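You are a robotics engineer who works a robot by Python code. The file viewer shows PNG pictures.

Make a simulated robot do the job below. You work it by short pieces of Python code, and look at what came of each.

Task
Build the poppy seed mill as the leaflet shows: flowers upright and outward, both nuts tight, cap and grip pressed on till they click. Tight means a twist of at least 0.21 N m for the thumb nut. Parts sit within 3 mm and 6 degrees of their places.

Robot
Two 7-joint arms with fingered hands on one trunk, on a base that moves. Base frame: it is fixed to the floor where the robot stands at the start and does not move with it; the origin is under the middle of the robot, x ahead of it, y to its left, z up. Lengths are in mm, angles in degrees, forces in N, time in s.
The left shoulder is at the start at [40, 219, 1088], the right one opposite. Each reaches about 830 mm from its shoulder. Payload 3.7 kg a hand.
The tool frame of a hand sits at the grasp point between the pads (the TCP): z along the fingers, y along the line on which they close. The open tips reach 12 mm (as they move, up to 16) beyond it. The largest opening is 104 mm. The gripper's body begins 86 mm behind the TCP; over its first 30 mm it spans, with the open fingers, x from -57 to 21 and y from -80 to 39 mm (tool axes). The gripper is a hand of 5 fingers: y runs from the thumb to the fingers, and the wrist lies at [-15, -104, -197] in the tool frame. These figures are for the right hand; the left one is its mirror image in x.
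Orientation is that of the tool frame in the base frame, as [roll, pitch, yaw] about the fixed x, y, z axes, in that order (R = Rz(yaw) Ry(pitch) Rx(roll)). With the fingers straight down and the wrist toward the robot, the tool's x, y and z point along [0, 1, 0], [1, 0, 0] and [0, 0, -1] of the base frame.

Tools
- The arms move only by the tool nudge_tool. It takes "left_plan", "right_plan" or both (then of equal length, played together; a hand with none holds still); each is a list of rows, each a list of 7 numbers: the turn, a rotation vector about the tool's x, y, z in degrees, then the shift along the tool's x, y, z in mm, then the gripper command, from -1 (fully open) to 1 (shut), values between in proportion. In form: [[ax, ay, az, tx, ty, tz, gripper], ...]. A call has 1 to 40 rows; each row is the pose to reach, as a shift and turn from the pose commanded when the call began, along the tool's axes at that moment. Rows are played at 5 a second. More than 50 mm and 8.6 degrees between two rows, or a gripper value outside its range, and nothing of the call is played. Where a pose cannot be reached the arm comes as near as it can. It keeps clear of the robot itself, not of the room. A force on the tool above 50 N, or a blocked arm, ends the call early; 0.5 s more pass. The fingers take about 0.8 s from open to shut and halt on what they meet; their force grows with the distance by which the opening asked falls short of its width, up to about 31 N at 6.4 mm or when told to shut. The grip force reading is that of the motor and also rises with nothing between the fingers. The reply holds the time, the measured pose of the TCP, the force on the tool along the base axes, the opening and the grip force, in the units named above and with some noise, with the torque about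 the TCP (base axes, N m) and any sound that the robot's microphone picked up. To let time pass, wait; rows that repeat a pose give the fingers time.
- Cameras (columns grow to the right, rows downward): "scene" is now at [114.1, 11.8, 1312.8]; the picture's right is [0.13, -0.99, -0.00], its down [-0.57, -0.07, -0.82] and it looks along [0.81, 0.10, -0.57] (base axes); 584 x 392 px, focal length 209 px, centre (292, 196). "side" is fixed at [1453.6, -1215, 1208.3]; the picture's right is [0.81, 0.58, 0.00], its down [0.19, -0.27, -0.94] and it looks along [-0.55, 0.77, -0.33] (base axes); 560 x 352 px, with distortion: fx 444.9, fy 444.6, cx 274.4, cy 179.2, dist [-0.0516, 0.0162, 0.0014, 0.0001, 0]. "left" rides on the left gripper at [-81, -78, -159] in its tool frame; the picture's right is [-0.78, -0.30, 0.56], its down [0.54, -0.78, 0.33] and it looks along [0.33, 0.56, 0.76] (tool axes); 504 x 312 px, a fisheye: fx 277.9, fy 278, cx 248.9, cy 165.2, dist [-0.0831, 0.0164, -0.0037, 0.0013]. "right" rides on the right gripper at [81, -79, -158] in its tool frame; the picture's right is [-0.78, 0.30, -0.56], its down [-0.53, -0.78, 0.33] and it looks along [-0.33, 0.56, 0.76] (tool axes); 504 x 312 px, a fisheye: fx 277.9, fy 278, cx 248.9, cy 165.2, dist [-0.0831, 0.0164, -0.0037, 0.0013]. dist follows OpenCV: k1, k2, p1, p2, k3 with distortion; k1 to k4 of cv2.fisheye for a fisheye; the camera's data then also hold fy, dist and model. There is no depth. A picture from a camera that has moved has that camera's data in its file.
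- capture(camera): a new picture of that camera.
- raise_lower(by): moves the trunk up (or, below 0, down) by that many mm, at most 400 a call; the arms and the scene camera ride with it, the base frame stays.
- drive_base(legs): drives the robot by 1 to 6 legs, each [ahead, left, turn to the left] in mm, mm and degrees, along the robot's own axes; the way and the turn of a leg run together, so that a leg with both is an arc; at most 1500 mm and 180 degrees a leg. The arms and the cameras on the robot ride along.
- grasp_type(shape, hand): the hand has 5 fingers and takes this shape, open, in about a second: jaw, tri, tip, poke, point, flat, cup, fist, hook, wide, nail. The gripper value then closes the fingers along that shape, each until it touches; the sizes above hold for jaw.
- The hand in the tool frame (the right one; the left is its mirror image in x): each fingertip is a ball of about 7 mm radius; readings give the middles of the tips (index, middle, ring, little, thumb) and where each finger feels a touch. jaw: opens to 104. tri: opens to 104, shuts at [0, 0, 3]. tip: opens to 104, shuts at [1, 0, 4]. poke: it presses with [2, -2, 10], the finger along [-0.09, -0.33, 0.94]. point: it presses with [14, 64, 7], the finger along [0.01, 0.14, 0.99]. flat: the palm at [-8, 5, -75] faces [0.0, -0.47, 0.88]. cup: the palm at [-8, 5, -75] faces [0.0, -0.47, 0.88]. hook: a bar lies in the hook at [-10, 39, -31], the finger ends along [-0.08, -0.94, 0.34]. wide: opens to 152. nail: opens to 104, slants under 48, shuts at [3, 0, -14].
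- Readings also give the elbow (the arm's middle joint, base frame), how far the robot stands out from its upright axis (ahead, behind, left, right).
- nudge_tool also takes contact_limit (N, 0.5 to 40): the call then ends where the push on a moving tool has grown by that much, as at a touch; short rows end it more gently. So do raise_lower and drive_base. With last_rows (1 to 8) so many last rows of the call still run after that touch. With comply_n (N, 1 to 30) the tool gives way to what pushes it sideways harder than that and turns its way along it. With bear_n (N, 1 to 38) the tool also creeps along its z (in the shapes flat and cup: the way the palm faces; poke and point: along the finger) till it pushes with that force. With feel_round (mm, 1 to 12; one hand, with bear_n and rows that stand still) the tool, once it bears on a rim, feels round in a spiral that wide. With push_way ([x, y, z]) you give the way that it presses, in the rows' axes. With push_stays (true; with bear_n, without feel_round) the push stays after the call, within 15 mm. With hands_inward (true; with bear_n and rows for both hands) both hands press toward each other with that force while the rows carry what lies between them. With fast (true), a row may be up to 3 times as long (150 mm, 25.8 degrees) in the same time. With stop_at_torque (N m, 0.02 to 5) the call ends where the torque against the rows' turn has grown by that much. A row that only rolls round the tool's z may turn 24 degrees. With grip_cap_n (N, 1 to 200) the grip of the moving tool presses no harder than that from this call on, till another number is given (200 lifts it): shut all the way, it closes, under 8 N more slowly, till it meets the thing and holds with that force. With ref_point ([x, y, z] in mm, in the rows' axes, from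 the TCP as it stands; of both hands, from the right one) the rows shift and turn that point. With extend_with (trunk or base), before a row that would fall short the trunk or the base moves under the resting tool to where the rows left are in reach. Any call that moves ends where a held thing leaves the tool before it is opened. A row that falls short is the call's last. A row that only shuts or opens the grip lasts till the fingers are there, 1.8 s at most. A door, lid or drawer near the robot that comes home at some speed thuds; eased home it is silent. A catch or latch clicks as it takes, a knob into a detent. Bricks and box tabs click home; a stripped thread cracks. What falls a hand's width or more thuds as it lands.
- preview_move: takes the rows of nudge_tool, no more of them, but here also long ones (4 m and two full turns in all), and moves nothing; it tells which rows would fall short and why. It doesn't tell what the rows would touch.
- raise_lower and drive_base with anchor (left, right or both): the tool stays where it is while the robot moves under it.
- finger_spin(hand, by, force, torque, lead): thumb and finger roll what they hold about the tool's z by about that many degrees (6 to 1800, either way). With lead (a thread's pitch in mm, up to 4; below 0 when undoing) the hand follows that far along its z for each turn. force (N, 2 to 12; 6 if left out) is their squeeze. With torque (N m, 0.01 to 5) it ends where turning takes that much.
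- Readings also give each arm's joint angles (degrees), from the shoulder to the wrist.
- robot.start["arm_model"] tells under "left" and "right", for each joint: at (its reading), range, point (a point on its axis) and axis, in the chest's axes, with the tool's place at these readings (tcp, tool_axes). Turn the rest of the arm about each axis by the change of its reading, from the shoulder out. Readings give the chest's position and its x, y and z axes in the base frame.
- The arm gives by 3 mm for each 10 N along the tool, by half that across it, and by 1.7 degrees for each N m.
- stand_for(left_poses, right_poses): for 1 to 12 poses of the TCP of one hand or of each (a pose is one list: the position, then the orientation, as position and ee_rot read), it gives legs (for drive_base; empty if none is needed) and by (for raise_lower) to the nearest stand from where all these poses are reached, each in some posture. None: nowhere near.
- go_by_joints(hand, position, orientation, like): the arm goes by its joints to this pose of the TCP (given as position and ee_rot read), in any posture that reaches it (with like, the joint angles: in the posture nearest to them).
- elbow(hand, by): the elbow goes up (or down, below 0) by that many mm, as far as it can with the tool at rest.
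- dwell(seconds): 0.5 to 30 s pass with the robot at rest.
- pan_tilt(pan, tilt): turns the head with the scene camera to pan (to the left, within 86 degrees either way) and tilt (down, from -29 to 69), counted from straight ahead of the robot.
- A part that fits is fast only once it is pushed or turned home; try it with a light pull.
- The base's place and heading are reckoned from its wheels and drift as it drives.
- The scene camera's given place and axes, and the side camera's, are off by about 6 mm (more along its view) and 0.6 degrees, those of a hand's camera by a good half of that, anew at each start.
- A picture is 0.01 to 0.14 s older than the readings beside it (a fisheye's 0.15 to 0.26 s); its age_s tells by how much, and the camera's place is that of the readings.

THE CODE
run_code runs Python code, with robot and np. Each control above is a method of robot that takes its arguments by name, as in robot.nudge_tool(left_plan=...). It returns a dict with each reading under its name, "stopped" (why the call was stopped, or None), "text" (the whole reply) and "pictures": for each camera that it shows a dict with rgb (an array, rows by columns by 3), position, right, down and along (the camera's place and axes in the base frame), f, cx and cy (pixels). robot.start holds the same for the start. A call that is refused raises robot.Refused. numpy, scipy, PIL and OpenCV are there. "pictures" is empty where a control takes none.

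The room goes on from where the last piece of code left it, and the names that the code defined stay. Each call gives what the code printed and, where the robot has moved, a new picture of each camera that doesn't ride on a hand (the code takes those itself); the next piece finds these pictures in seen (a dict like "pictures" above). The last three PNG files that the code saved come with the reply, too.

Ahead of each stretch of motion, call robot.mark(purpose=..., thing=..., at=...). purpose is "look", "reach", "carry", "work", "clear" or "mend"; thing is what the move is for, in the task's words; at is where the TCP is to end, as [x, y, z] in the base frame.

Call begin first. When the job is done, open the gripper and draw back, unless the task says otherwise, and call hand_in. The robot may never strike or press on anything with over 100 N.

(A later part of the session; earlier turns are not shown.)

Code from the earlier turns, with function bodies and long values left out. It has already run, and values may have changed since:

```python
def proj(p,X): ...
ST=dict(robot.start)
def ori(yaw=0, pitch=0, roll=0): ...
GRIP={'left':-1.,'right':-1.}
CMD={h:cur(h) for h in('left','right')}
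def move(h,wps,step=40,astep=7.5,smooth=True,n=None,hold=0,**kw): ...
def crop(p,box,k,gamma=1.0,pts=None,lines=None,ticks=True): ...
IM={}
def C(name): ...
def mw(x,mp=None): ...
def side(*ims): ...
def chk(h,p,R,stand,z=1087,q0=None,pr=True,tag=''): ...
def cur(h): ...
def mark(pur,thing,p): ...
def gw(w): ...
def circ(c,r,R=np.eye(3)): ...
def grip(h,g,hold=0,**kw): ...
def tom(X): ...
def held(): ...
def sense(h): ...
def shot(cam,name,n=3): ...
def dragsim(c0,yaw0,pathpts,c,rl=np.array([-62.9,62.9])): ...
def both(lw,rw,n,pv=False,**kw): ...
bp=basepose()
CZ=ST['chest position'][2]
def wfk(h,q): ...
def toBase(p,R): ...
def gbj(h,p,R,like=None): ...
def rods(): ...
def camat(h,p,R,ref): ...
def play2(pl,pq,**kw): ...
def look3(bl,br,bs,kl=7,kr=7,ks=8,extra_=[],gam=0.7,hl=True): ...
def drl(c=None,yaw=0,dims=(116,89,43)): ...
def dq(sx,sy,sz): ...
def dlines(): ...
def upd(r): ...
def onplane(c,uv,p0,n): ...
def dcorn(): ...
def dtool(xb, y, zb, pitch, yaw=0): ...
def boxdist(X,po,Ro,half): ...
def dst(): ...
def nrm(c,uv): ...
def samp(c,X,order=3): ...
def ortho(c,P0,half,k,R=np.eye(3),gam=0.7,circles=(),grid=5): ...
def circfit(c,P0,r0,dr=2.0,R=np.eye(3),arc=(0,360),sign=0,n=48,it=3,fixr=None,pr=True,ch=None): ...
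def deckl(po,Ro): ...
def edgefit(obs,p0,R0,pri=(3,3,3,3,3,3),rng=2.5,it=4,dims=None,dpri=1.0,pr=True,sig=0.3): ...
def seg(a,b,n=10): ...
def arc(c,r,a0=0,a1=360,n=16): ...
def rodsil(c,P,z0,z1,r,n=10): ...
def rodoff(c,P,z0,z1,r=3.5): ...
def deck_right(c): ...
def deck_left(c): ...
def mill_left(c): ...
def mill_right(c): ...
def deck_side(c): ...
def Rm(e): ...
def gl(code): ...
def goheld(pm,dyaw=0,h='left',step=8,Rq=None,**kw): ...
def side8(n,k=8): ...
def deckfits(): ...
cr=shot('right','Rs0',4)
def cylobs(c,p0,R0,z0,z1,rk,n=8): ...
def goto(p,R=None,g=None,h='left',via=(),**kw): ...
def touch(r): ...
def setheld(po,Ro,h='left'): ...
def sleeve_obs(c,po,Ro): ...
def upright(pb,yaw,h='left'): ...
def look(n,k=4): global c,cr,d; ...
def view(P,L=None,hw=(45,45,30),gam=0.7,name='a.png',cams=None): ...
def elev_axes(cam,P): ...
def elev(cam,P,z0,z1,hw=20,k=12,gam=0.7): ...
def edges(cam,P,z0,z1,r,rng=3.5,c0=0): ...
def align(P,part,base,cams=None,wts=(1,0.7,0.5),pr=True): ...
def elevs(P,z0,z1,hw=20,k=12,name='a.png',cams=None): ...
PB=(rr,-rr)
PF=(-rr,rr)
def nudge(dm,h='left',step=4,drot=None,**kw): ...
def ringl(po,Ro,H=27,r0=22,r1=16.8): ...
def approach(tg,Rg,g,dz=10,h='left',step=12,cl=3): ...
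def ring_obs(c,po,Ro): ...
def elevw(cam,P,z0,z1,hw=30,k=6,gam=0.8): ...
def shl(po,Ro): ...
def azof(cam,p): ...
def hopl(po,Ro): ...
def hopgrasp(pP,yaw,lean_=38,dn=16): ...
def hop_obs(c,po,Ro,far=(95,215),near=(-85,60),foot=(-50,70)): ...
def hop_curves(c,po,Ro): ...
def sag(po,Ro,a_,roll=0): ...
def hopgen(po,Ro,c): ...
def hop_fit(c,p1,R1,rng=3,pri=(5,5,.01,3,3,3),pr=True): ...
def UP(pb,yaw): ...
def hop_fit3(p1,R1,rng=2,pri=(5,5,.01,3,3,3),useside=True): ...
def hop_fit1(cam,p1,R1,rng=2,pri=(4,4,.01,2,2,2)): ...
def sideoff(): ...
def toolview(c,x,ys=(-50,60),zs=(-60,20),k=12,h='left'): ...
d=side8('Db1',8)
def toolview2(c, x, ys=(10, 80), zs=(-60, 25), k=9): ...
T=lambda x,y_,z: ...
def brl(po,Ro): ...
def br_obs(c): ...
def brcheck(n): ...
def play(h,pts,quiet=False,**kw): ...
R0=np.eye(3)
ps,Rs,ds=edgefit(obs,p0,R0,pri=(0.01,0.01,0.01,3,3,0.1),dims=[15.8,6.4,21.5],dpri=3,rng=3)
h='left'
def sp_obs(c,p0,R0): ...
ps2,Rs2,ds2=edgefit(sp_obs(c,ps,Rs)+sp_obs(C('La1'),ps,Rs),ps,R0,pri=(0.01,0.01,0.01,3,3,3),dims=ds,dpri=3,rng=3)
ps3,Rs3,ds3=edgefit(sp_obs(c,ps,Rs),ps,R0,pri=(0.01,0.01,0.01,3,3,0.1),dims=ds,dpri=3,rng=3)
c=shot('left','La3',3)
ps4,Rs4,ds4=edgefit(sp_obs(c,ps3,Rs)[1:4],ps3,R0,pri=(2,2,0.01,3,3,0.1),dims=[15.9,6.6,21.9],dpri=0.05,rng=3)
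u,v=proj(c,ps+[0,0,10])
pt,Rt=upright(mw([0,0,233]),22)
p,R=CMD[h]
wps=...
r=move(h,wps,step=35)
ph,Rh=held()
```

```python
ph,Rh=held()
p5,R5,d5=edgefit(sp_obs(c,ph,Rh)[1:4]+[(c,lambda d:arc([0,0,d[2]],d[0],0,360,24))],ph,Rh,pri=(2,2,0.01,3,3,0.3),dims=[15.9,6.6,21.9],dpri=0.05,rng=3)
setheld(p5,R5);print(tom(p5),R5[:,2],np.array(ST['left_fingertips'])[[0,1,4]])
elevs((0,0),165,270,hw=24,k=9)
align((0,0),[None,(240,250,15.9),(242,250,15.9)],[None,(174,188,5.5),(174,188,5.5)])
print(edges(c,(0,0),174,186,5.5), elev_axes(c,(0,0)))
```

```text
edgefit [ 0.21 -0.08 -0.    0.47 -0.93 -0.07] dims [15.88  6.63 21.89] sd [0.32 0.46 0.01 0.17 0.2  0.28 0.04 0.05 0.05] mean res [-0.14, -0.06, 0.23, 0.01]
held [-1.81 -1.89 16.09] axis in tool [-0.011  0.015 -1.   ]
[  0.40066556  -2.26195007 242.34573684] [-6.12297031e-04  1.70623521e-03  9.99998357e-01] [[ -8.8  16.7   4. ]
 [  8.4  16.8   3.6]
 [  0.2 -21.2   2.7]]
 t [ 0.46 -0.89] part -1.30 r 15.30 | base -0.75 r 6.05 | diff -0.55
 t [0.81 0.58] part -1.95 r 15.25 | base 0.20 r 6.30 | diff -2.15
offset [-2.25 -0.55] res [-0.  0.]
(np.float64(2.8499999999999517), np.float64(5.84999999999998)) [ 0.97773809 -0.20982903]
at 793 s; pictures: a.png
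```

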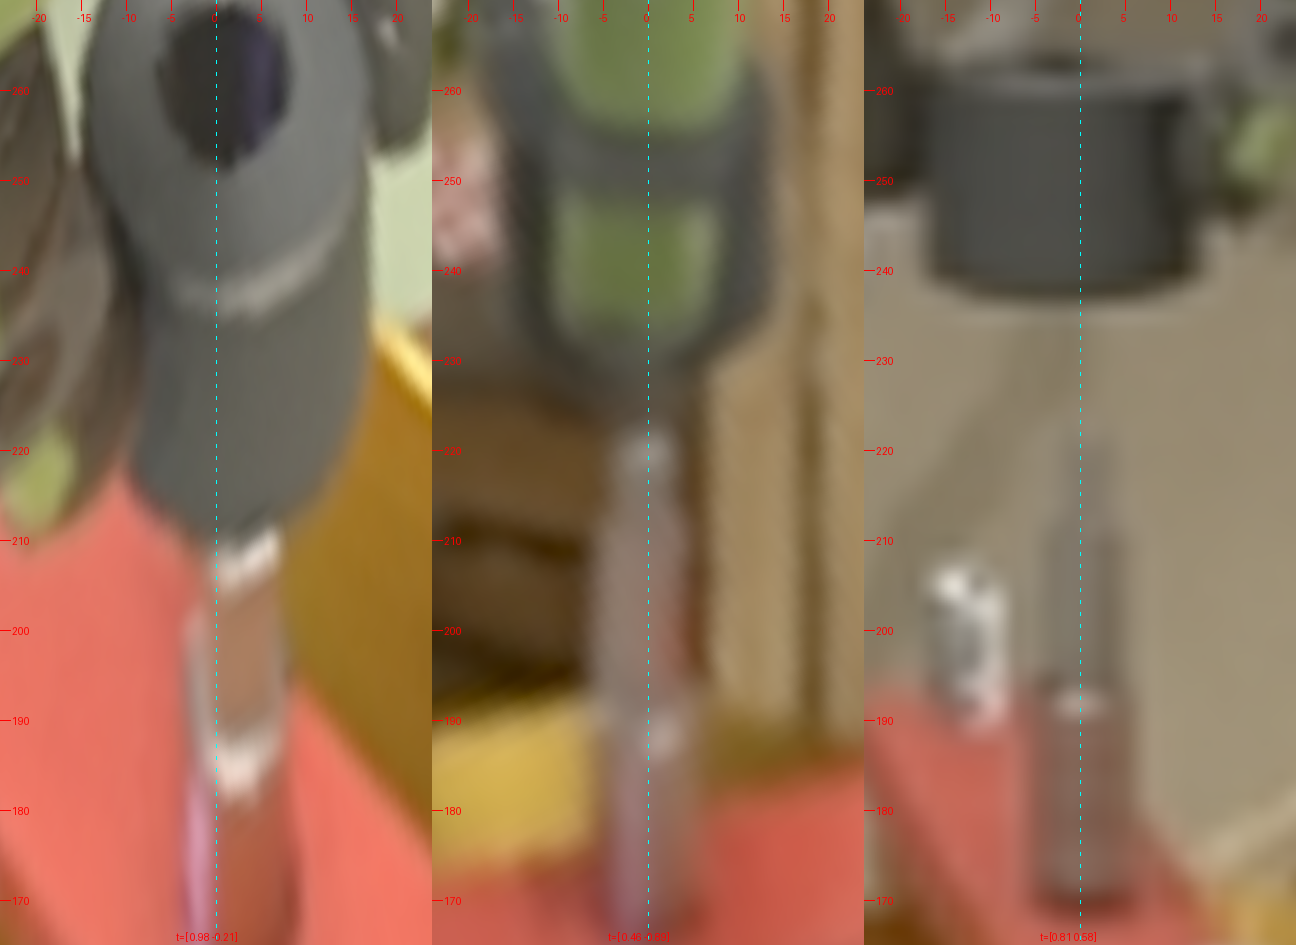

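```python
r=nudge([2.0,0.5,-24],step=5,contact_limit=2.5)
look('a5');print(tom(held()[0]))
elevs((0,0),165,250,hw=24,k=9)
align((0,0),[None,(216,226,15.5),(218,226,15.5)],[None,(174,188,5.5),(174,188,5.5)])
print(edges(c,(0,0),172,180,5.5), elev_axes(c,(0,0))@tom(held()[0])[:2])
```

```text
left t 797.2 pos [ 836.2 -593.1 1026.4] err [-1.8  0.4 -2.4] rot err [-0.2  0.1  0.4] F [-0.7 -0.1 -1.1] T [0.   0.01 0.  ] w 23.1 gf 8.4 q [88.7, 10.3, -84.5, 68.6, 49.2, -101.3, 98.6]
[  0.65414443  -0.44216507 214.40813394]
 t [ 0.46 -0.89] part -0.15 r 14.35 | base -0.45 r 6.35 | diff 0.30
 t [0.81 0.58] part -0.25 r 14.65 | base 0.25 r 6.35 | diff -0.50
offset [-0.27 -0.48] res [ 0. -0.]
(np.float64(2.549999999999951), np.float64(4.749999999999982)) 0.7322604924638247
at 798 s; pictures: scene, side, a.png
```

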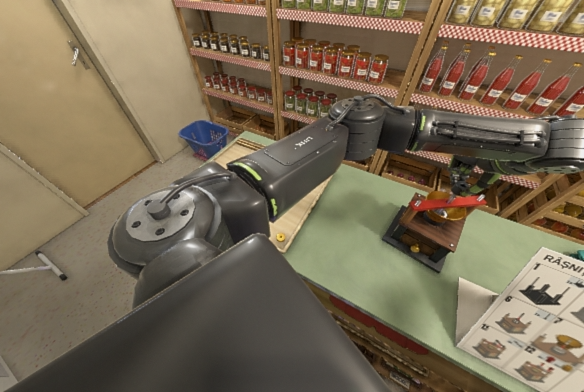

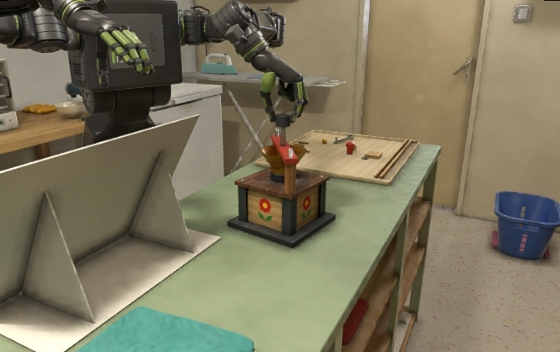

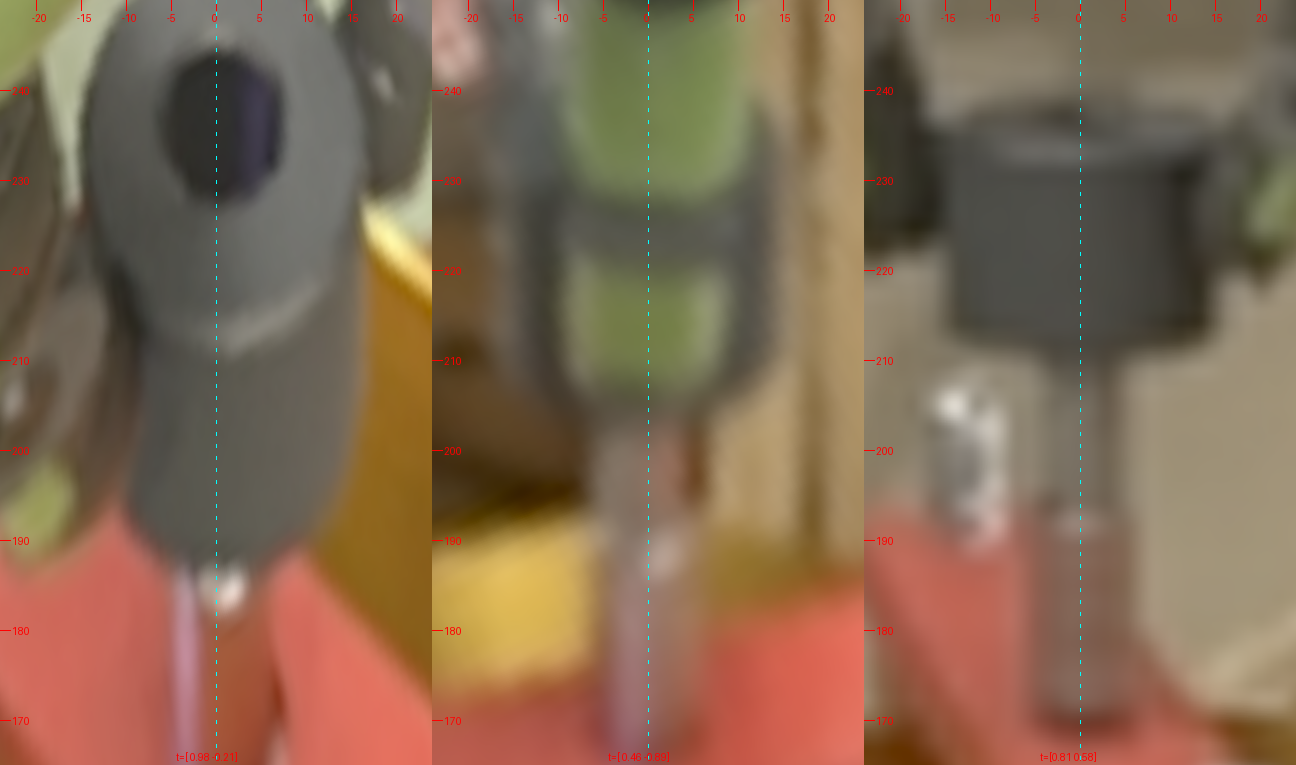

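```python
r=nudge([0.3,0.2,-47],step=3.5,contact_limit=3)
print(r['stopped'])
look('a6');print(tom(held()[0]))
elevs((0,0),155,235,hw=24,k=9)
```

```text
left t 804.0 pos [ 836.7 -593.8  983.8] err [-1.7 -0.5 -0. ] rot err [-0.2  0.1  0.4] F [ 0.3 -1.  -0.5] T [ 0.    0.02 -0.01] w 23.4 gf 8.1 q [84.3, 10.1, -85.7, 68.2, 46.2, -98.4, 100.4]
  | stopped in row 14 (left hand): the force on the tool changed by as much as was asked; the commanded pose now lies on the row's line, as far along as the tool got
stopped in row 14 (left hand): the force on the tool changed by as much as was asked; the commanded pose now lies on the row's line, as far along as the tool got
[  1.37791695  -1.02754491 171.88260842]
at 805 s; pictures: scene, side, a.png
```

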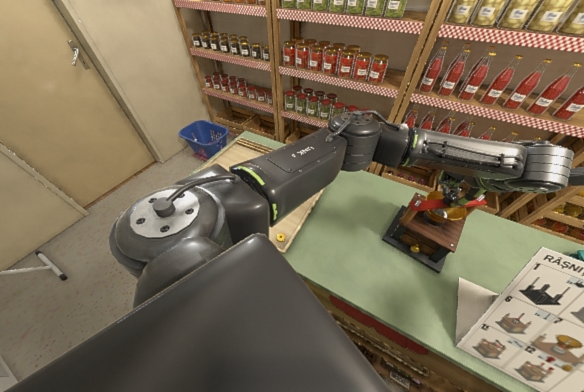

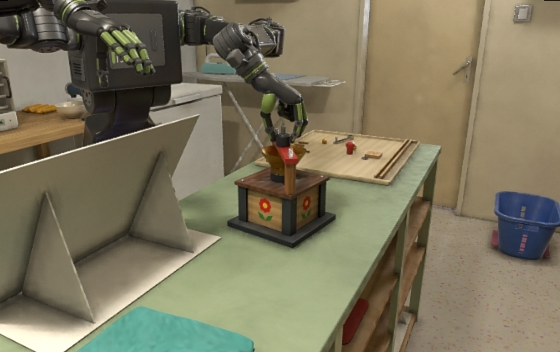

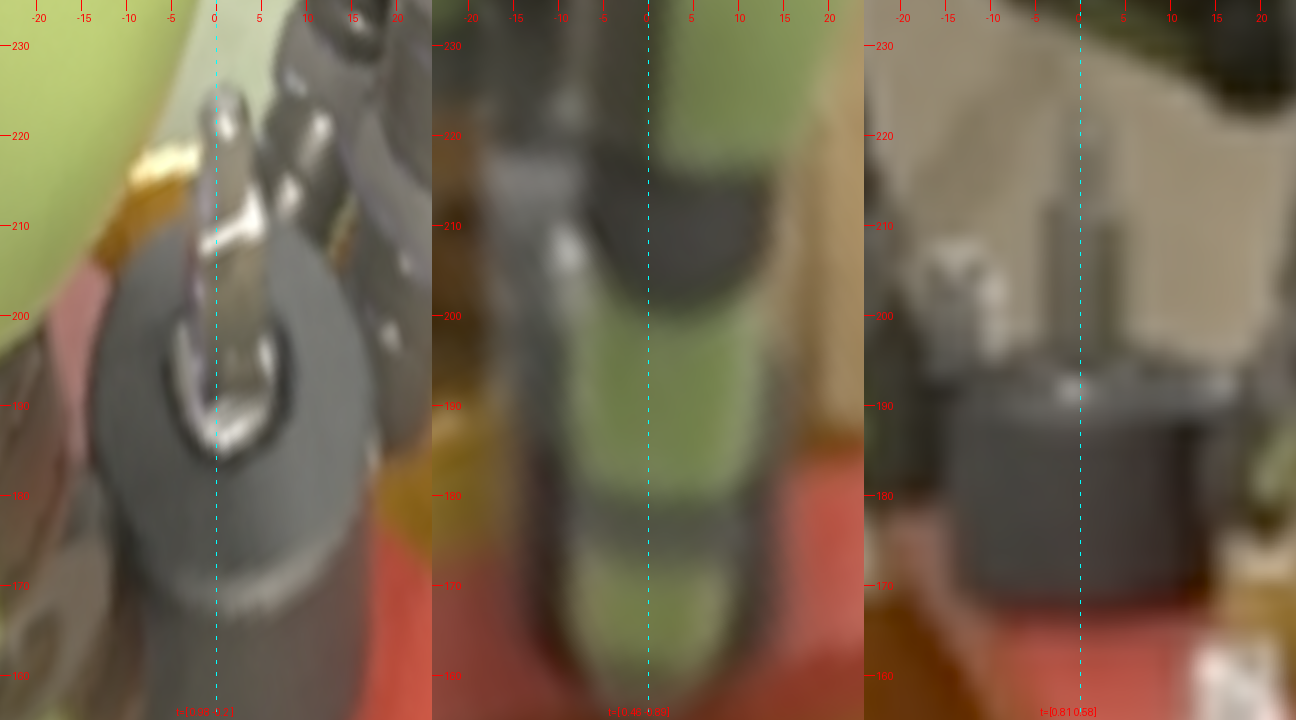

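```python
ims=[]
for n in ('La1','La3','La0'):
    cc=C(n);ims.append(ortho(cc,[872,-17,790],30,10))
side(*ims).save('a.png')
for n in ('La1','La3'):
    cc=C(n)
    circfit(cc,[872,-17,790],11,dr=3);circfit(cc,[872,-17,790],4.5,dr=2)
# pictures that show wa1
L=[]
for n in IM:
    try: cc=C(n)
    except Exception as e: continue
    P=np.array([608,-54.3,790.]);dv=P-cc['position'];dist=np.linalg.norm(dv)
    if dv@cc['along']/dist>0.6:
        u,v=proj(cc,P);H_,W_=np.asarray(cc['rgb']).shape[:2]
        if 10<u<W_-10 and 10<v<H_-10: L.append((round(dist),n,round(u),round(v)))
print(sorted(L)[:20])
```

```text
circle [873.41 -17.87 790.  ] r 11.41 rms 0.41
circle [873.37 -17.8  790.  ] r 5.23 rms 0.10
circle [872.88 -16.51 790.  ] r 11.57 rms 0.39
circle [872.76 -16.43 790.  ] r 5.07 rms 0.10
[(186, 'Ld13', 416, 191), (205, 'Ld5', 417, 188), (216, 'Ld6', 415, 190), (225, 'Ld1', 284, 52), (226, 'Ld10', 423, 210), (226, 'Ld11', 423, 210), (226, 'Ld12', 423, 210), (226, 'Ld7', 423, 210), (226, 'Ld8', 423, 210), (226, 'Ld9', 423, 210), (232, 'Ld2', 295, 54), (233, 'Ld14', 426, 226), (233, 'Ld15', 426, 225), (236, 'Ld4', 418, 197), (249, 'Ld3', 322, 60), (271, 'Ld0', 345, 67), (538, 'L0', 353, 103), (582, 'R0', 88, 98), (704, 'S1', 155, 293), (706, 'S2', 210, 255)]
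at 805 s; pictures: a.png
```

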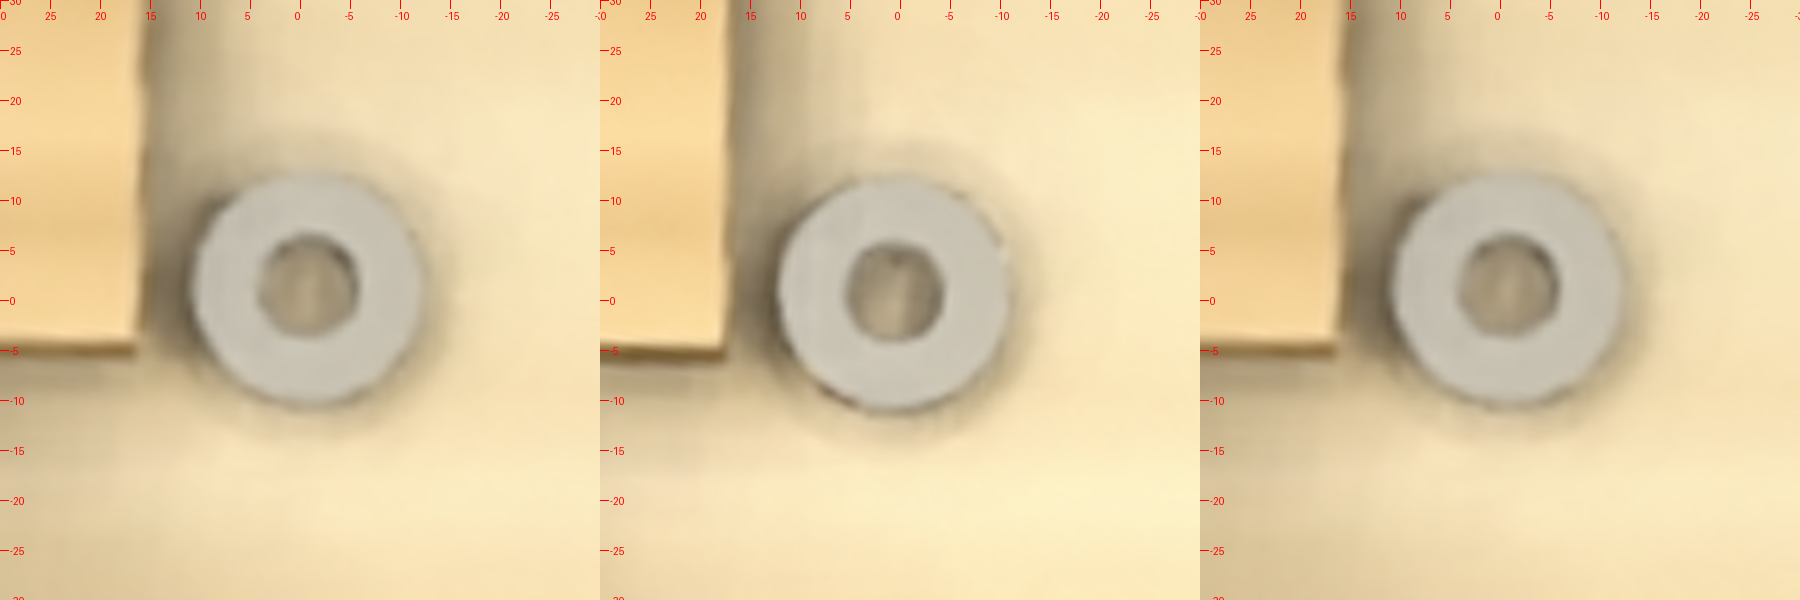

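```python
ims=[]
for n in ('Ld13','Ld1','Ld0'):
    cc=C(n);u,v=proj(cc,np.array([608,-54.3,790.]));print(n,(cc['position']-[608,-54.3,790]).round())
    ims.append(crop(cc,(u-40,v-40,u+40,v+40),8,0.8))
side(*ims).save('a.png')
def seenby(P,k=12,cosm=0.6):
    L=[]
    for n in IM:
        try: cc=C(n)
        except Exception as e: continue
        P=np.array(P,float);dv=P-cc['position'];dist=np.linalg.norm(dv)
        if dv@cc['along']/dist>cosm:
            u,v=proj(cc,P);H_,W_=np.asarray(cc['rgb']).shape[:2]
            if 10<u<W_-10 and 10<v<H_-10: L.append((round(dist),n,round(u),round(v)))
    return sorted(L)[:k]
print(seenby([605,-196.6,800]));print(seenby([802,75.3,800],20))
ortho(C('Ld1'),[630,-80,790],(110,150),4,grid=20).save('b.png')
```

```text
Ld13 [-76.  28. 168.]
Ld1 [-79. 176. 115.]
Ld0 [-82. 178. 188.]
[(276, 'Ls0', 325, 187), (283, 'Ls1', 320, 191), (466, 'L1', 307, 276), (559, 'R0', 146, 125), (573, 'L0', 398, 57), (626, 'S1', 205, 298), (659, 'S2', 256, 254), (669, 'L24', 139, 94), (694, 'Sk0', 281, 235), (694, 'Sk8', 281, 236), (695, 'Sd0', 281, 235), (695, 'Sk3', 281, 235)]
[(132, 'Lp1', 391, 266), (132, 'Lp2', 391, 266), (155, 'Lp3', 406, 293), (155, 'Lp4', 406, 293), (180, 'Lp0', 397, 265), (291, 'Lr0', 413, 56), (297, 'Ld1', 245, 292), (298, 'Lr1', 408, 69), (302, 'Ld2', 256, 288), (315, 'Ld3', 280, 282), (318, 'Ld5', 205, 113), (327, 'Ld6', 211, 119), (329, 'Ld13', 217, 131), (332, 'Ld0', 301, 275), (335, 'Ls8', 471, 74), (335, 'Ls9', 472, 74), (338, 'Ld4', 225, 126), (350, 'Ld10', 241, 146), (350, 'Ld11', 241, 146), (350, 'Ld12', 241, 146)]
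at 805 s; pictures: a.png, b.png
```

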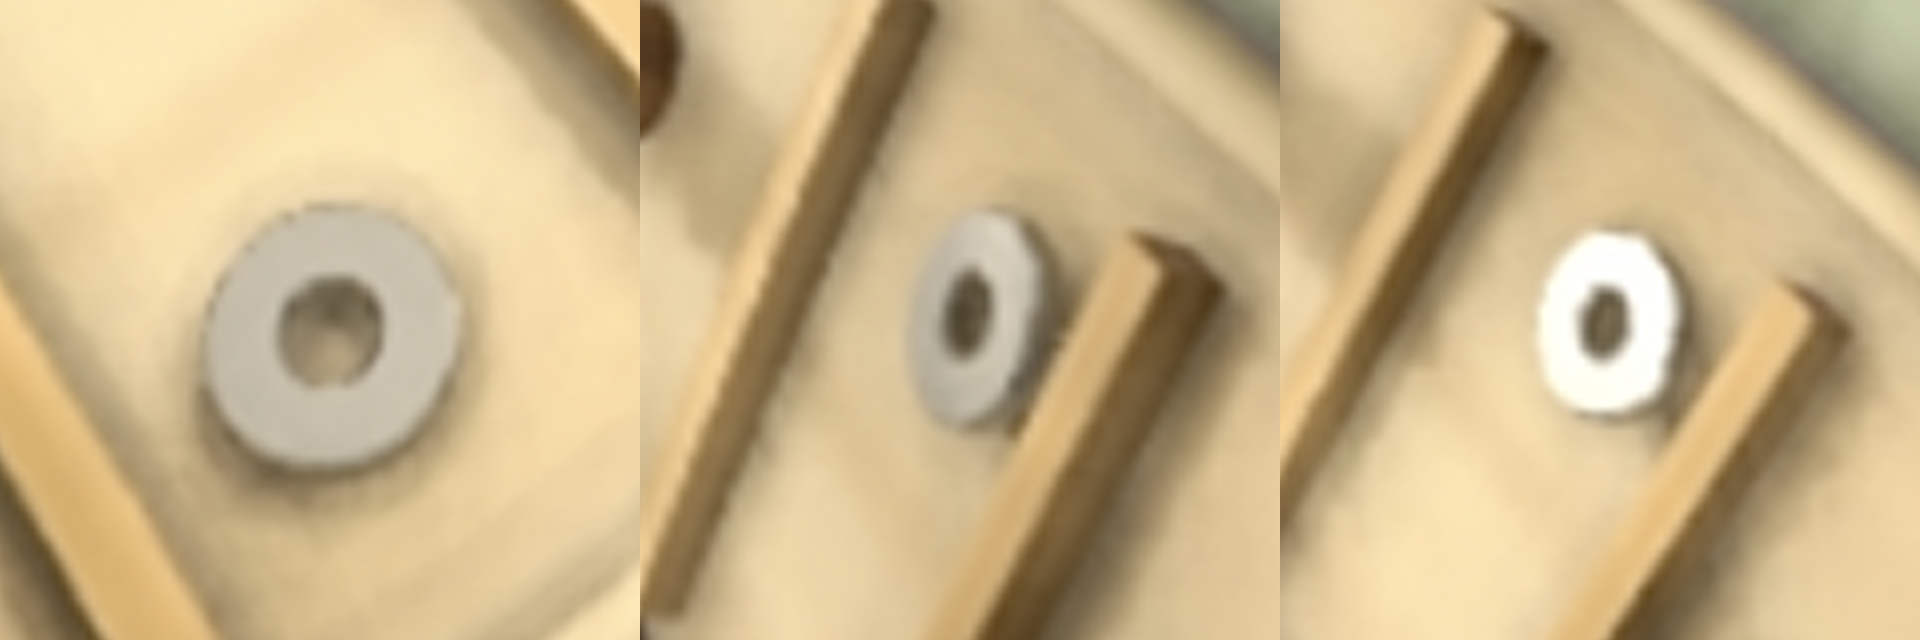

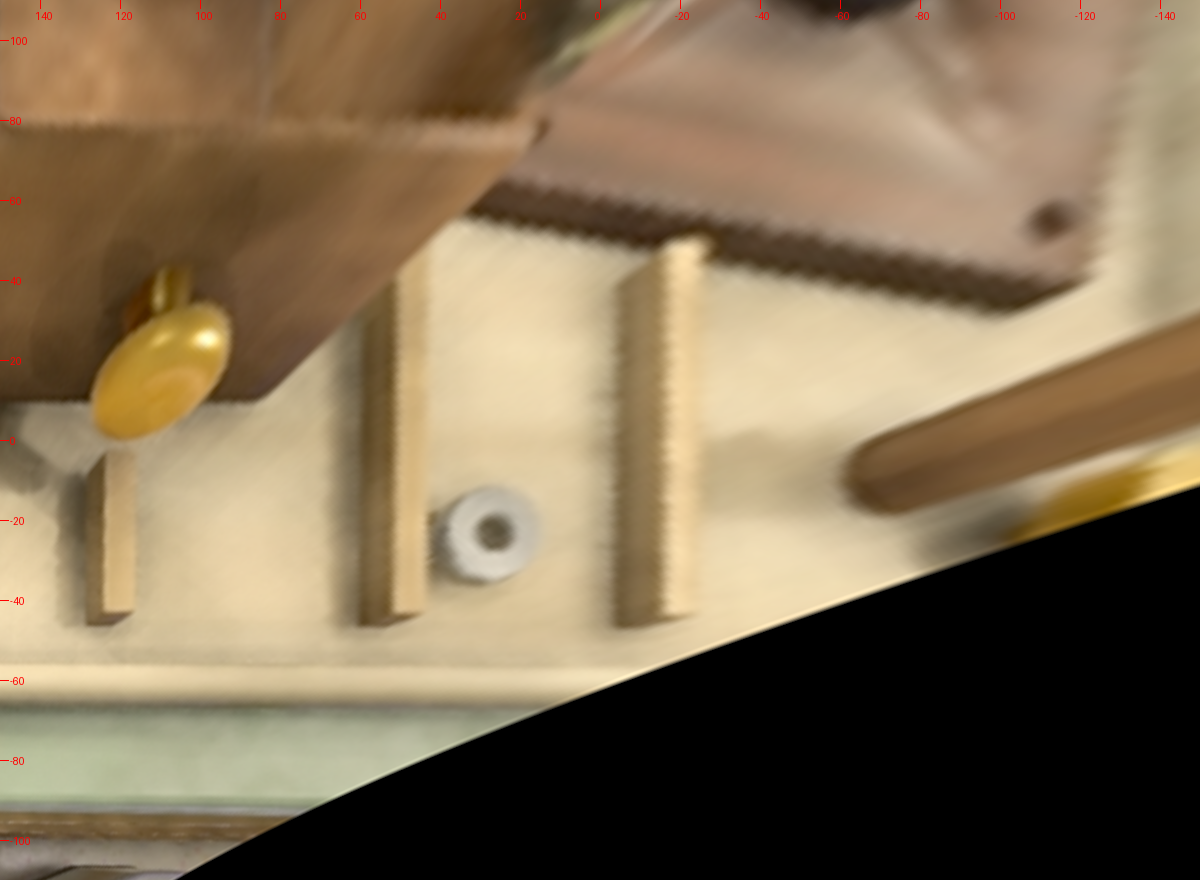

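```python
q0=np.array(ST['left_joint angles'])
for nm,P in (('wa1',[608,-54.3,800]),('wa2',[873,-17,800]),('nut1',[605,-196.6,800]),('nut2',[802,75,800])):
    for yaw in (10,0,-15,-30,-50,-70):
        chk(h,np.array(P,float),ori(yaw),bp,z=CZ,tag=f'{nm} {yaw}')
for nm,P in (('FL',mw([PF[0],PF[1],185])),('BR',mw([PB[0],PB[1],185]))):
    for yaw in (30,15,0,-15,-30,-50):
        chk(h,np.array(P,float),ori(yaw),bp,z=CZ,tag=f'{nm} {yaw}')
print(robot.start['arm_model']['left'])
```

```text
wa1 10     left err 0 margin 17 [  38  107 -107  127  -18  -41  131] elbow [ 435.   63. 1256.]
wa1 0      left err 0 margin 20 [  39  109 -109  124  -28  -32  130] elbow [ 428.   64. 1261.]
wa1 -15    left err 0 margin 24 [  48  111 -115  120  -43  -19  131] elbow [ 408.   68. 1260.]
wa1 -30    left err 0 margin 22 [  67  115 -125  115   34    1   37] elbow [ 370.   75. 1238.]
wa1 -50    left err 0 margin 17 [  83  118 -130  107  134  -23  -82] elbow [ 350.   77. 1205.]
wa1 -70    left err 0 margin 19 [  84  113 -128  101  138  -38  -99] elbow [ 376.   76. 1200.]
wa2 10     left err 0 margin 66 [ 29  81 -59  76  57 -29  50] elbow [ 520.   28. 1147.]
wa2 0      left err 0 margin 66 [ 27  81 -57  73  73 -24  26] elbow [ 518.   29. 1148.]
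wa2 -15    left err 0 margin 61 [ 17  78 -43  66 103 -27 -20] elbow [ 515.   28. 1132.]
wa2 -30    left err 0 margin 54 [ 10  69 -18  56 104 -45 -48] elbow [ 513.   13. 1086.]
wa2 -50    left err 0 margin 35 [ 27  61 -16  37 100 -66 -78] elbow [ 549.  -23. 1068.]
wa2 -70    left err 9 margin 7 [  51   54  -25    9   92  -81 -108] elbow [ 607.  -72. 1095.]
nut1 10    left err 0 margin 5 [ 11  86 -71 139  -3 -72 118] elbow [ 497.   43. 1162.]
nut1 0     left err 0 margin 6 [ 11  90 -74 138  -8 -63 114] elbow [ 494.   47. 1181.]
nut1 -15   left err 0 margin 8 [ 13  94 -77 136 -14 -48 108] elbow [ 488.   50. 1206.]
nut1 -30   left err 0 margin 11 [ 17  97 -81 133 -19 -33 101] elbow [ 482.   52. 1223.]
nut1 -50   left err 0 margin 17 [ 30  99 -90 127 -15 -12  81] elbow [ 470.   56. 1228.]
nut1 -70   left err 0 margin 23 [ 40  98 -94 121 115  -9 -62] elbow [ 468.   57. 1221.]
nut2 10    left err 0 margin 53 [ 20  94 -69  77  71  -9  45] elbow [ 491.   49. 1205.]
nut2 0     left err 0 margin 35 [  58   93 -105   73  129  -10  -23] elbow [ 485.   51. 1196.]
nut2 -15   left err 4 margin 0 [  85   91 -133   65  164  -22  -71] elbow [ 492.   48. 1187.]
nut2 -30   left err 0 margin 50 [-16  64  20  54 102 -56 -63] elbow [ 456.   32. 1070.]
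nut2 -50   left err 0 margin 31 [  9  65   3  33 104 -73 -90] elbow [ 510.    9. 1074.]
nut2 -70   left err 31 margin 0 [  49   61  -26    2   96  -87 -122] elbow [ 592.  -43. 1110.]
FL 30      left err 0 margin 23 [ 104   18 -114   91   73  -92  125] elbow [ 668. -282. 1268.]
FL 15      left err 0 margin 27 [ 101   25 -109   97   63  -88  113] elbow [ 674. -250. 1251.]
FL 0       left err 0 margin 31 [  96   31 -102  102   56  -84   98] elbow [ 676. -217. 1226.]
FL -15     left err 0 margin 36 [ 88  36 -92 104  51 -79  81] elbow [ 673. -187. 1193.]
FL -30     left err 0 margin 39 [ 79  40 -81 105  51 -75  60] elbow [ 666. -166. 1158.]
FL -50     left err 0 margin 42 [ 71  42 -69 102  59 -68  31] elbow [ 656. -152. 1129.]
BR 30      left err 17 margin 0 [ 87 -23 -88   2  50 -77  81] elbow [ 565. -483. 1190.]
BR 15      left err 0 margin 8 [ 87 -15 -88  18  51 -77  75] elbow [ 598. -451. 1188.]
BR 0       left err 0 margin 20 [ 86  -3 -85  38  49 -75  69] elbow [ 635. -398. 1180.]
BR -15     left err 0 margin 26 [ 83   3 -80  46  49 -70  55] elbow [ 649. -368. 1169.]
BR -30     left err 0 margin 29 [ 81   6 -75  49  53 -64  38] elbow [ 656. -350. 1159.]
BR -50     left err 0 margin 31 [ 80   8 -69  45  64 -60   9] elbow [ 657. -342. 1153.]
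{'at': [96.88, 50.26, -53.66, 128.46, 82.28, -110.9, 70.73], 'range': [[-66.0, 170.0], [-23.0, 147.0], [-147.0, 147.0], [2.0, 144.0], [-164.0, 164.0], [-115.0, 115.0], [-172.0, 172.0]], 'point': [[38.5, 150.6, 0.6], [38.5, 219.1, 0.7], [98.9, 292.3, 8.0], [250.6, 452.7, 38.5], [270.2, 375.7, 92.1], [276.3, 200.2, 185.9], [309.4, 200.2, 142.0]], 'axis': [[0.0, -1.0, 0.0], [-0.1211, 0.0, 0.9926], [-0.6347, -0.7689, -0.0775], [0.5498, -0.3788, -0.7444], [-0.0305, 0.8815, -0.4712], [-0.7533, -0.3301, -0.5689], [-0.6029, 0.0009, 0.7978]], 'slides': [False, False, False, False, False, False, False], 'tcp': [381.0, 185.0, -11.2], 'tool_axes': [[0.0004, 1.0, -0.0008], [1.0, -0.0004, 0.0014], [0.0014, -0.0008, -1.0]]}
at 805 s; pictures: none, as the robot has not moved
```

```python
p,R=CMD[h]
mark('clear','spacer',p+[0,0,68])
r=grip(h,gw(46),quiet=True)
r=move(h,[(p+[0,0,68],R,gw(46))],step=14,quiet=True)
WA2=np.array([873.0,-17.0,790.0])
mark('reach','washer',WA2+[0,0,0])
r=upd(robot.grasp_type(shape='nail',hand='left'));GRIP[h]=-1;sense(h)
print(ST['left_fingertips'],ST['left_grip_width'])
R0_=ori(0)
r=move(h,[(np.array([840,-400,1062.]),ori(15),gw(70)),(np.array([860,-130,950.]),ori(5),gw(45)),(WA2+[0,0,45],R0_,gw(34))],step=35)
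print(ST['left_fingertips'],ST['left_grip_width'])
look('w0')
u,v=proj(c,WA2)
crop(c,(u-90,v-80,u+70,v+70),6,0.7,lines=[circ(WA2,11.5)]).save('a.png')
elevs((0,0),150,235,hw=30,k=8,name='b.png',cams=(cr,d))
```

```text
[[-1.7, 58.6, 1.9], [8.8, -3.9, -45.3], [25.5, -7.1, -55.8], [36.7, -8.9, -62.4], [0.1, -59.3, 1.9]] 99.6
left t 814.5 pos [868.1 -17.3 831.3] err [-4.9 -0.3 -3.7] rot err [-0.3  0.   0.1] F [-0.2 -0.2 -0.8] T [-0.02 -0.03  0.01] w 35.0 gf 0.0 q [56.4, 86.0, -89.0, 77.7, 74.3, -22.8, 30.3]
[[-1.6, 23.6, -13.9], [9.1, -3.9, -47.0], [25.1, -6.8, -54.4], [36.3, -8.0, -62.0], [-1.1, -26.2, -15.1]] 35.0
at 816 s; pictures: scene, side, a.png, b.png
```

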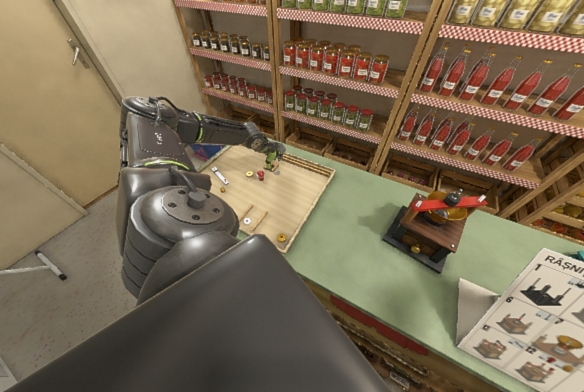

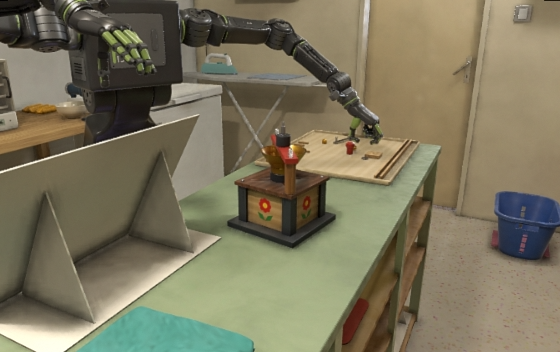

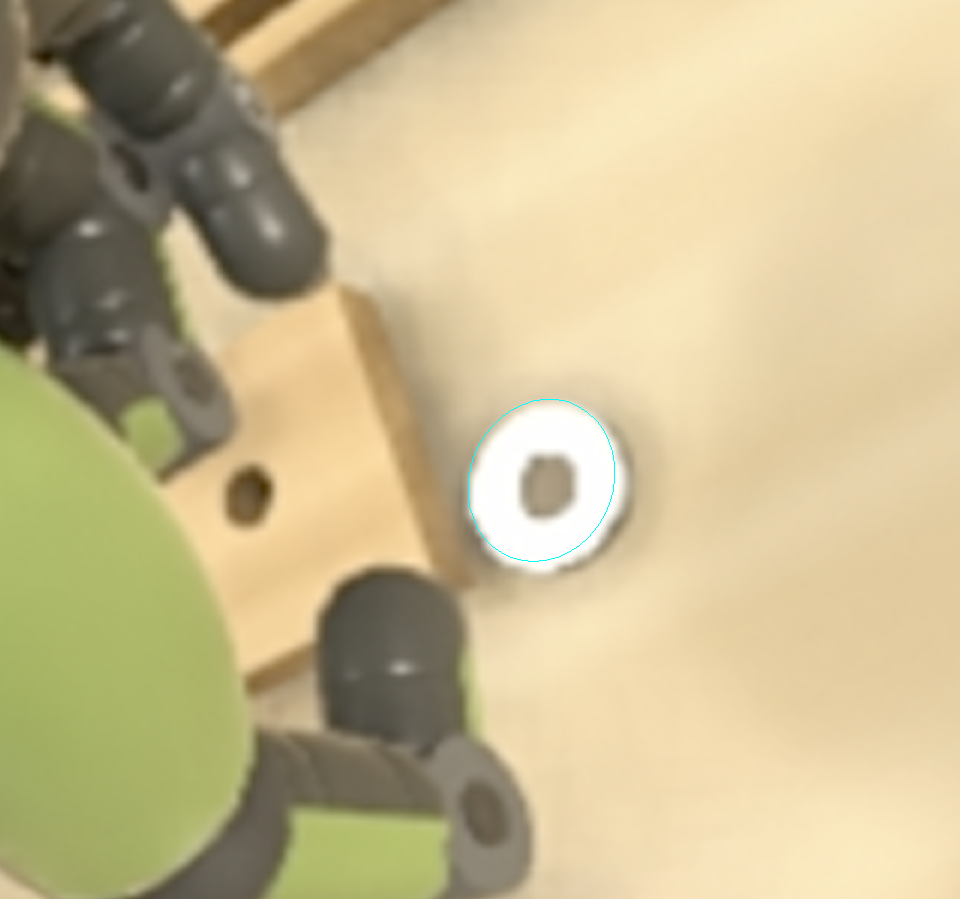

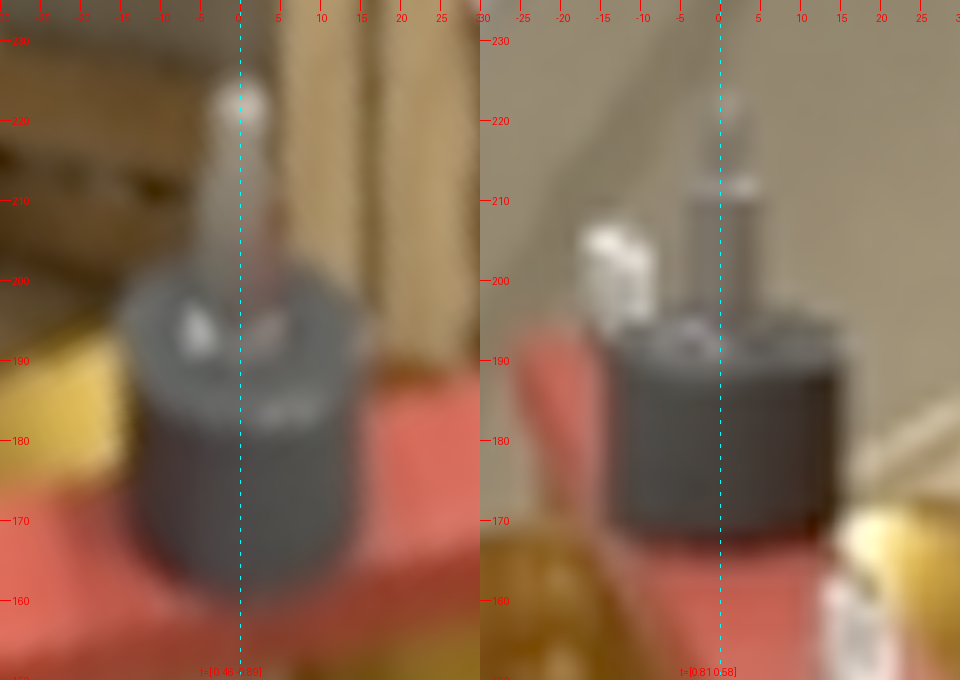

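```python
Pw,_=circfit(c,WA2,4.6,dr=2);Pw2,_=circfit(c,WA2,11.8,dr=2)
ft=np.array(ST['left_fingertips']);mid=(ft[0]+ft[4])/2;print(mid)
tg=np.array([Pw[0],Pw[1],785.5])-R0_@np.array([mid[0],mid[1],0])
mark('reach','washer',tg-[0,0,5])
r=approach(tg,R0_,gw(34),dz=14)
c=shot('left','Lw1',3)
Pw,_=circfit(c,Pw,4.6,dr=2);p,R=cur(h);ft=np.array(ST['left_fingertips']);print(R.T@(Pw-p),ft[[0,4]])
u,v=proj(c,WA2)
crop(c,(u-80,v-80,u+60,v+60),7,0.7,lines=[circ(Pw,11.5)],pts=[p+R@ft[0],p+R@ft[4]]).save('a.png')
```

```text
circle [871.71 -17.61 790.  ] r 4.59 rms 0.18
circle [871.81 -17.29 790.  ] r 11.80 rms 0.14
[ -1.35  -1.3  -14.5 ]
miss [-0.2 -0.   1. ]
left t 818.8 pos [874.  -16.4 786.1] err [-3.9 -0.4 -2.3] rot err [-0.7 -0.   0.4] F [-0.4  0.2  0. ] T [-0.01  0.    0.02] w 35.0 gf 0.1 q [58.2, 79.9, -98.3, 69.9, 76.9, -15.6, 30.5]
circle [872.84 -16.28 790.  ] r 4.73 rms 0.42
[-0.15523612 -0.94740578 -3.8494273 ] [[ -1.6  23.6 -13.9]
 [ -1.1 -26.2 -15.1]]
at 819 s; pictures: scene, side, a.png
```

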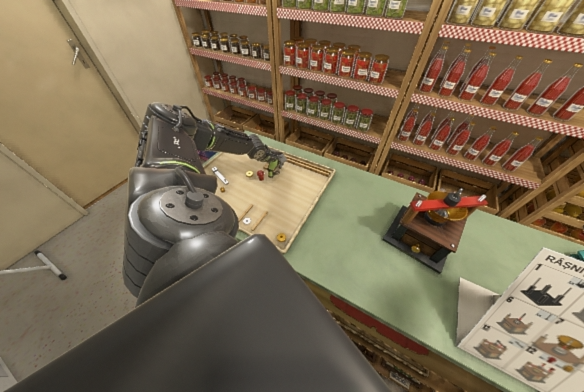

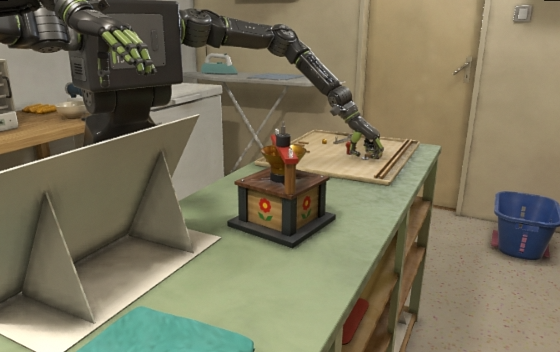

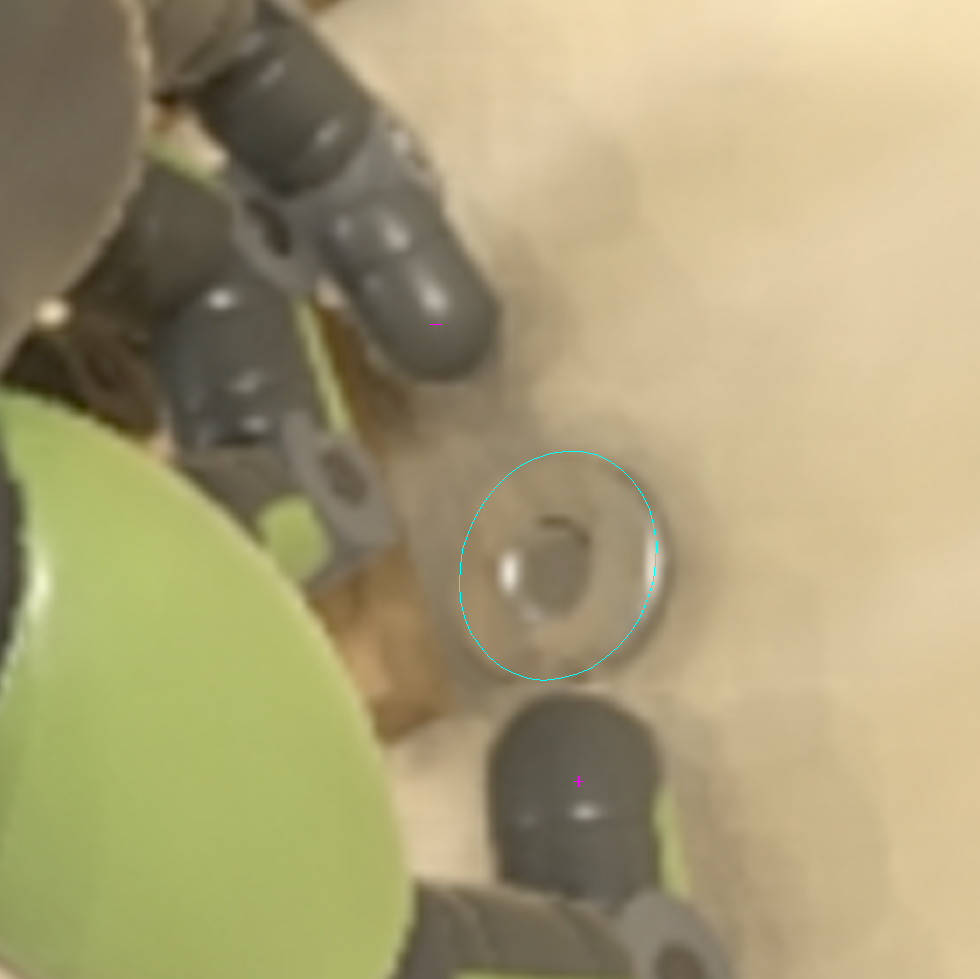

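```python
p,R=CMD[h]
r=move(h,[(p+[0.2,1.3,-3],R,gw(34))],step=3,quiet=True)
p,R=CMD[h]
r=play(h,[(p,R,gw(34))]*3,bear_n=3);touch(r)
c=shot('left','Lw2',3)
p,R=cur(h);ft=np.array(ST['left_fingertips'])
Pw,_=circfit(c,Pw,4.7,dr=1.5);print(R.T@(Pw-p))
u,v=proj(c,Pw)
crop(c,(u-80,v-80,u+60,v+60),7,0.7,lines=[circ(Pw,11.5)],pts=[p+R@ft[0],p+R@ft[4]]).save('a.png')
```

```text
left t 822.8 pos [872.7 -15.5 777.6] err [0. 0. 0.] rot err [0. 0. 0.] F [-0.3 -1.   1.5] T [-0.02  0.01  0.03] w 34.9 gf 0.0 q [57.4, 79.2, -98.5, 68.8, 77.6, -14.6, 30.0]
['left_touch: [[-4.9, 20.0, -6.2], -, -, -, -]'] [[-1.6, 23.6, -13.9], [9.1, -3.9, -47.0], [-1.1, -26.2, -15.1]]
circle [871.15 -18.31 790.  ] r 4.86 rms 0.51
[ -2.8125767   -1.56149394 -12.41524783]
at 823 s; pictures: scene, side, a.png
```

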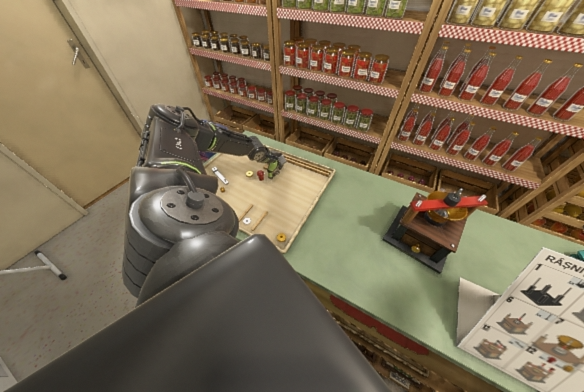

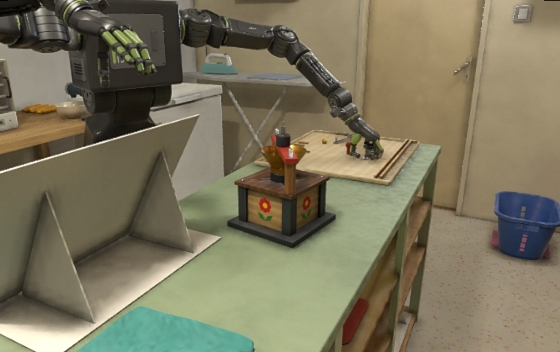

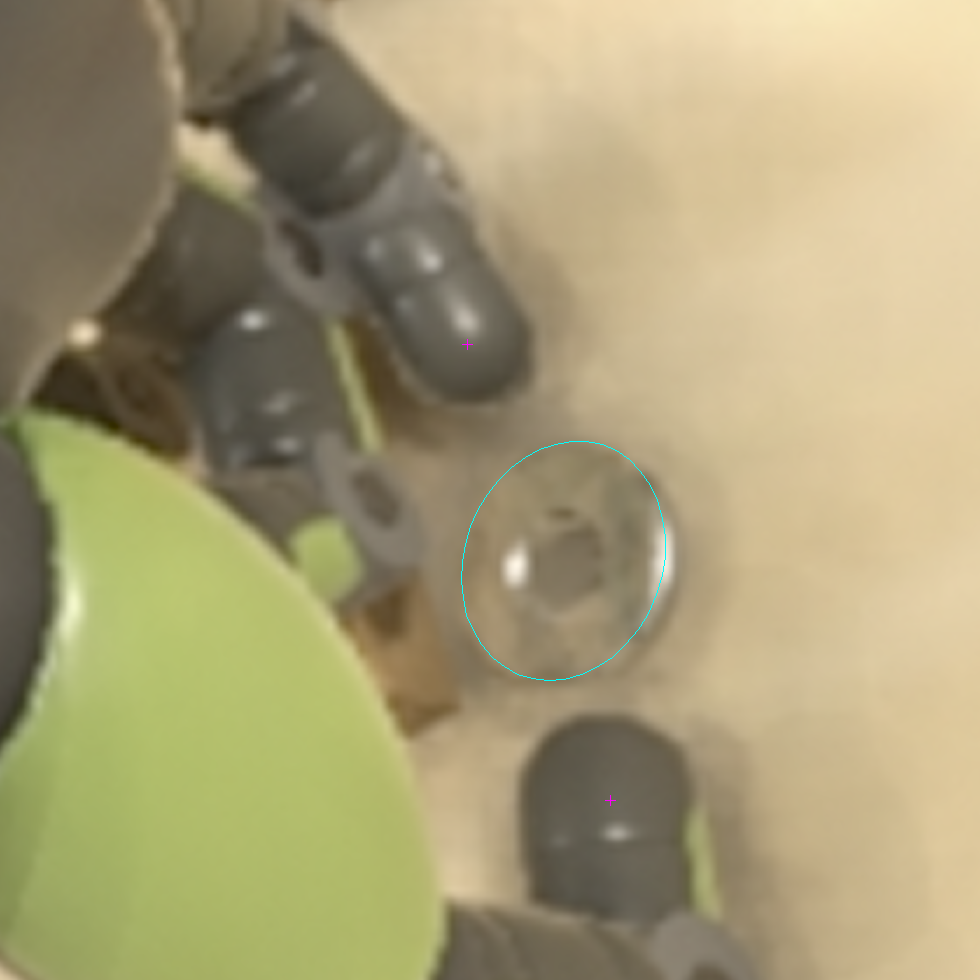

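```python
p,R=CMD[h]
r=play(h,[(p,R,1)]*2,bear_n=3,grip_cap_n=5);touch(r)
c=shot('left','Lw3',3)
p,R=cur(h);ft=np.array(ST['left_fingertips'])
u,v=proj(c,Pw)
crop(c,(u-80,v-80,u+60,v+60),7,0.7,pts=[p+R@ft[0],p+R@ft[4]]).save('a.png')
```

```text
left t 826.9 pos [873.9 -15.1 778.7] err [0. 0. 0.] rot err [0. 0. 0.] F [-1.   0.2  4.7] T [-0.02  0.03 -0.02] w 16.5 gf 5.2 q [57.5, 79.1, -98.5, 68.7, 78.0, -14.6, 29.7]
['left_touch: [[-2.1, 9.6, -8.1], -, -, -, [1.2, -13.3, -7.0]]'] [[-3.1, 14.8, -12.9], [8.6, -4.1, -54.4], [-2.7, -17.9, -13.8]]
at 827 s; pictures: scene, side, a.png
```

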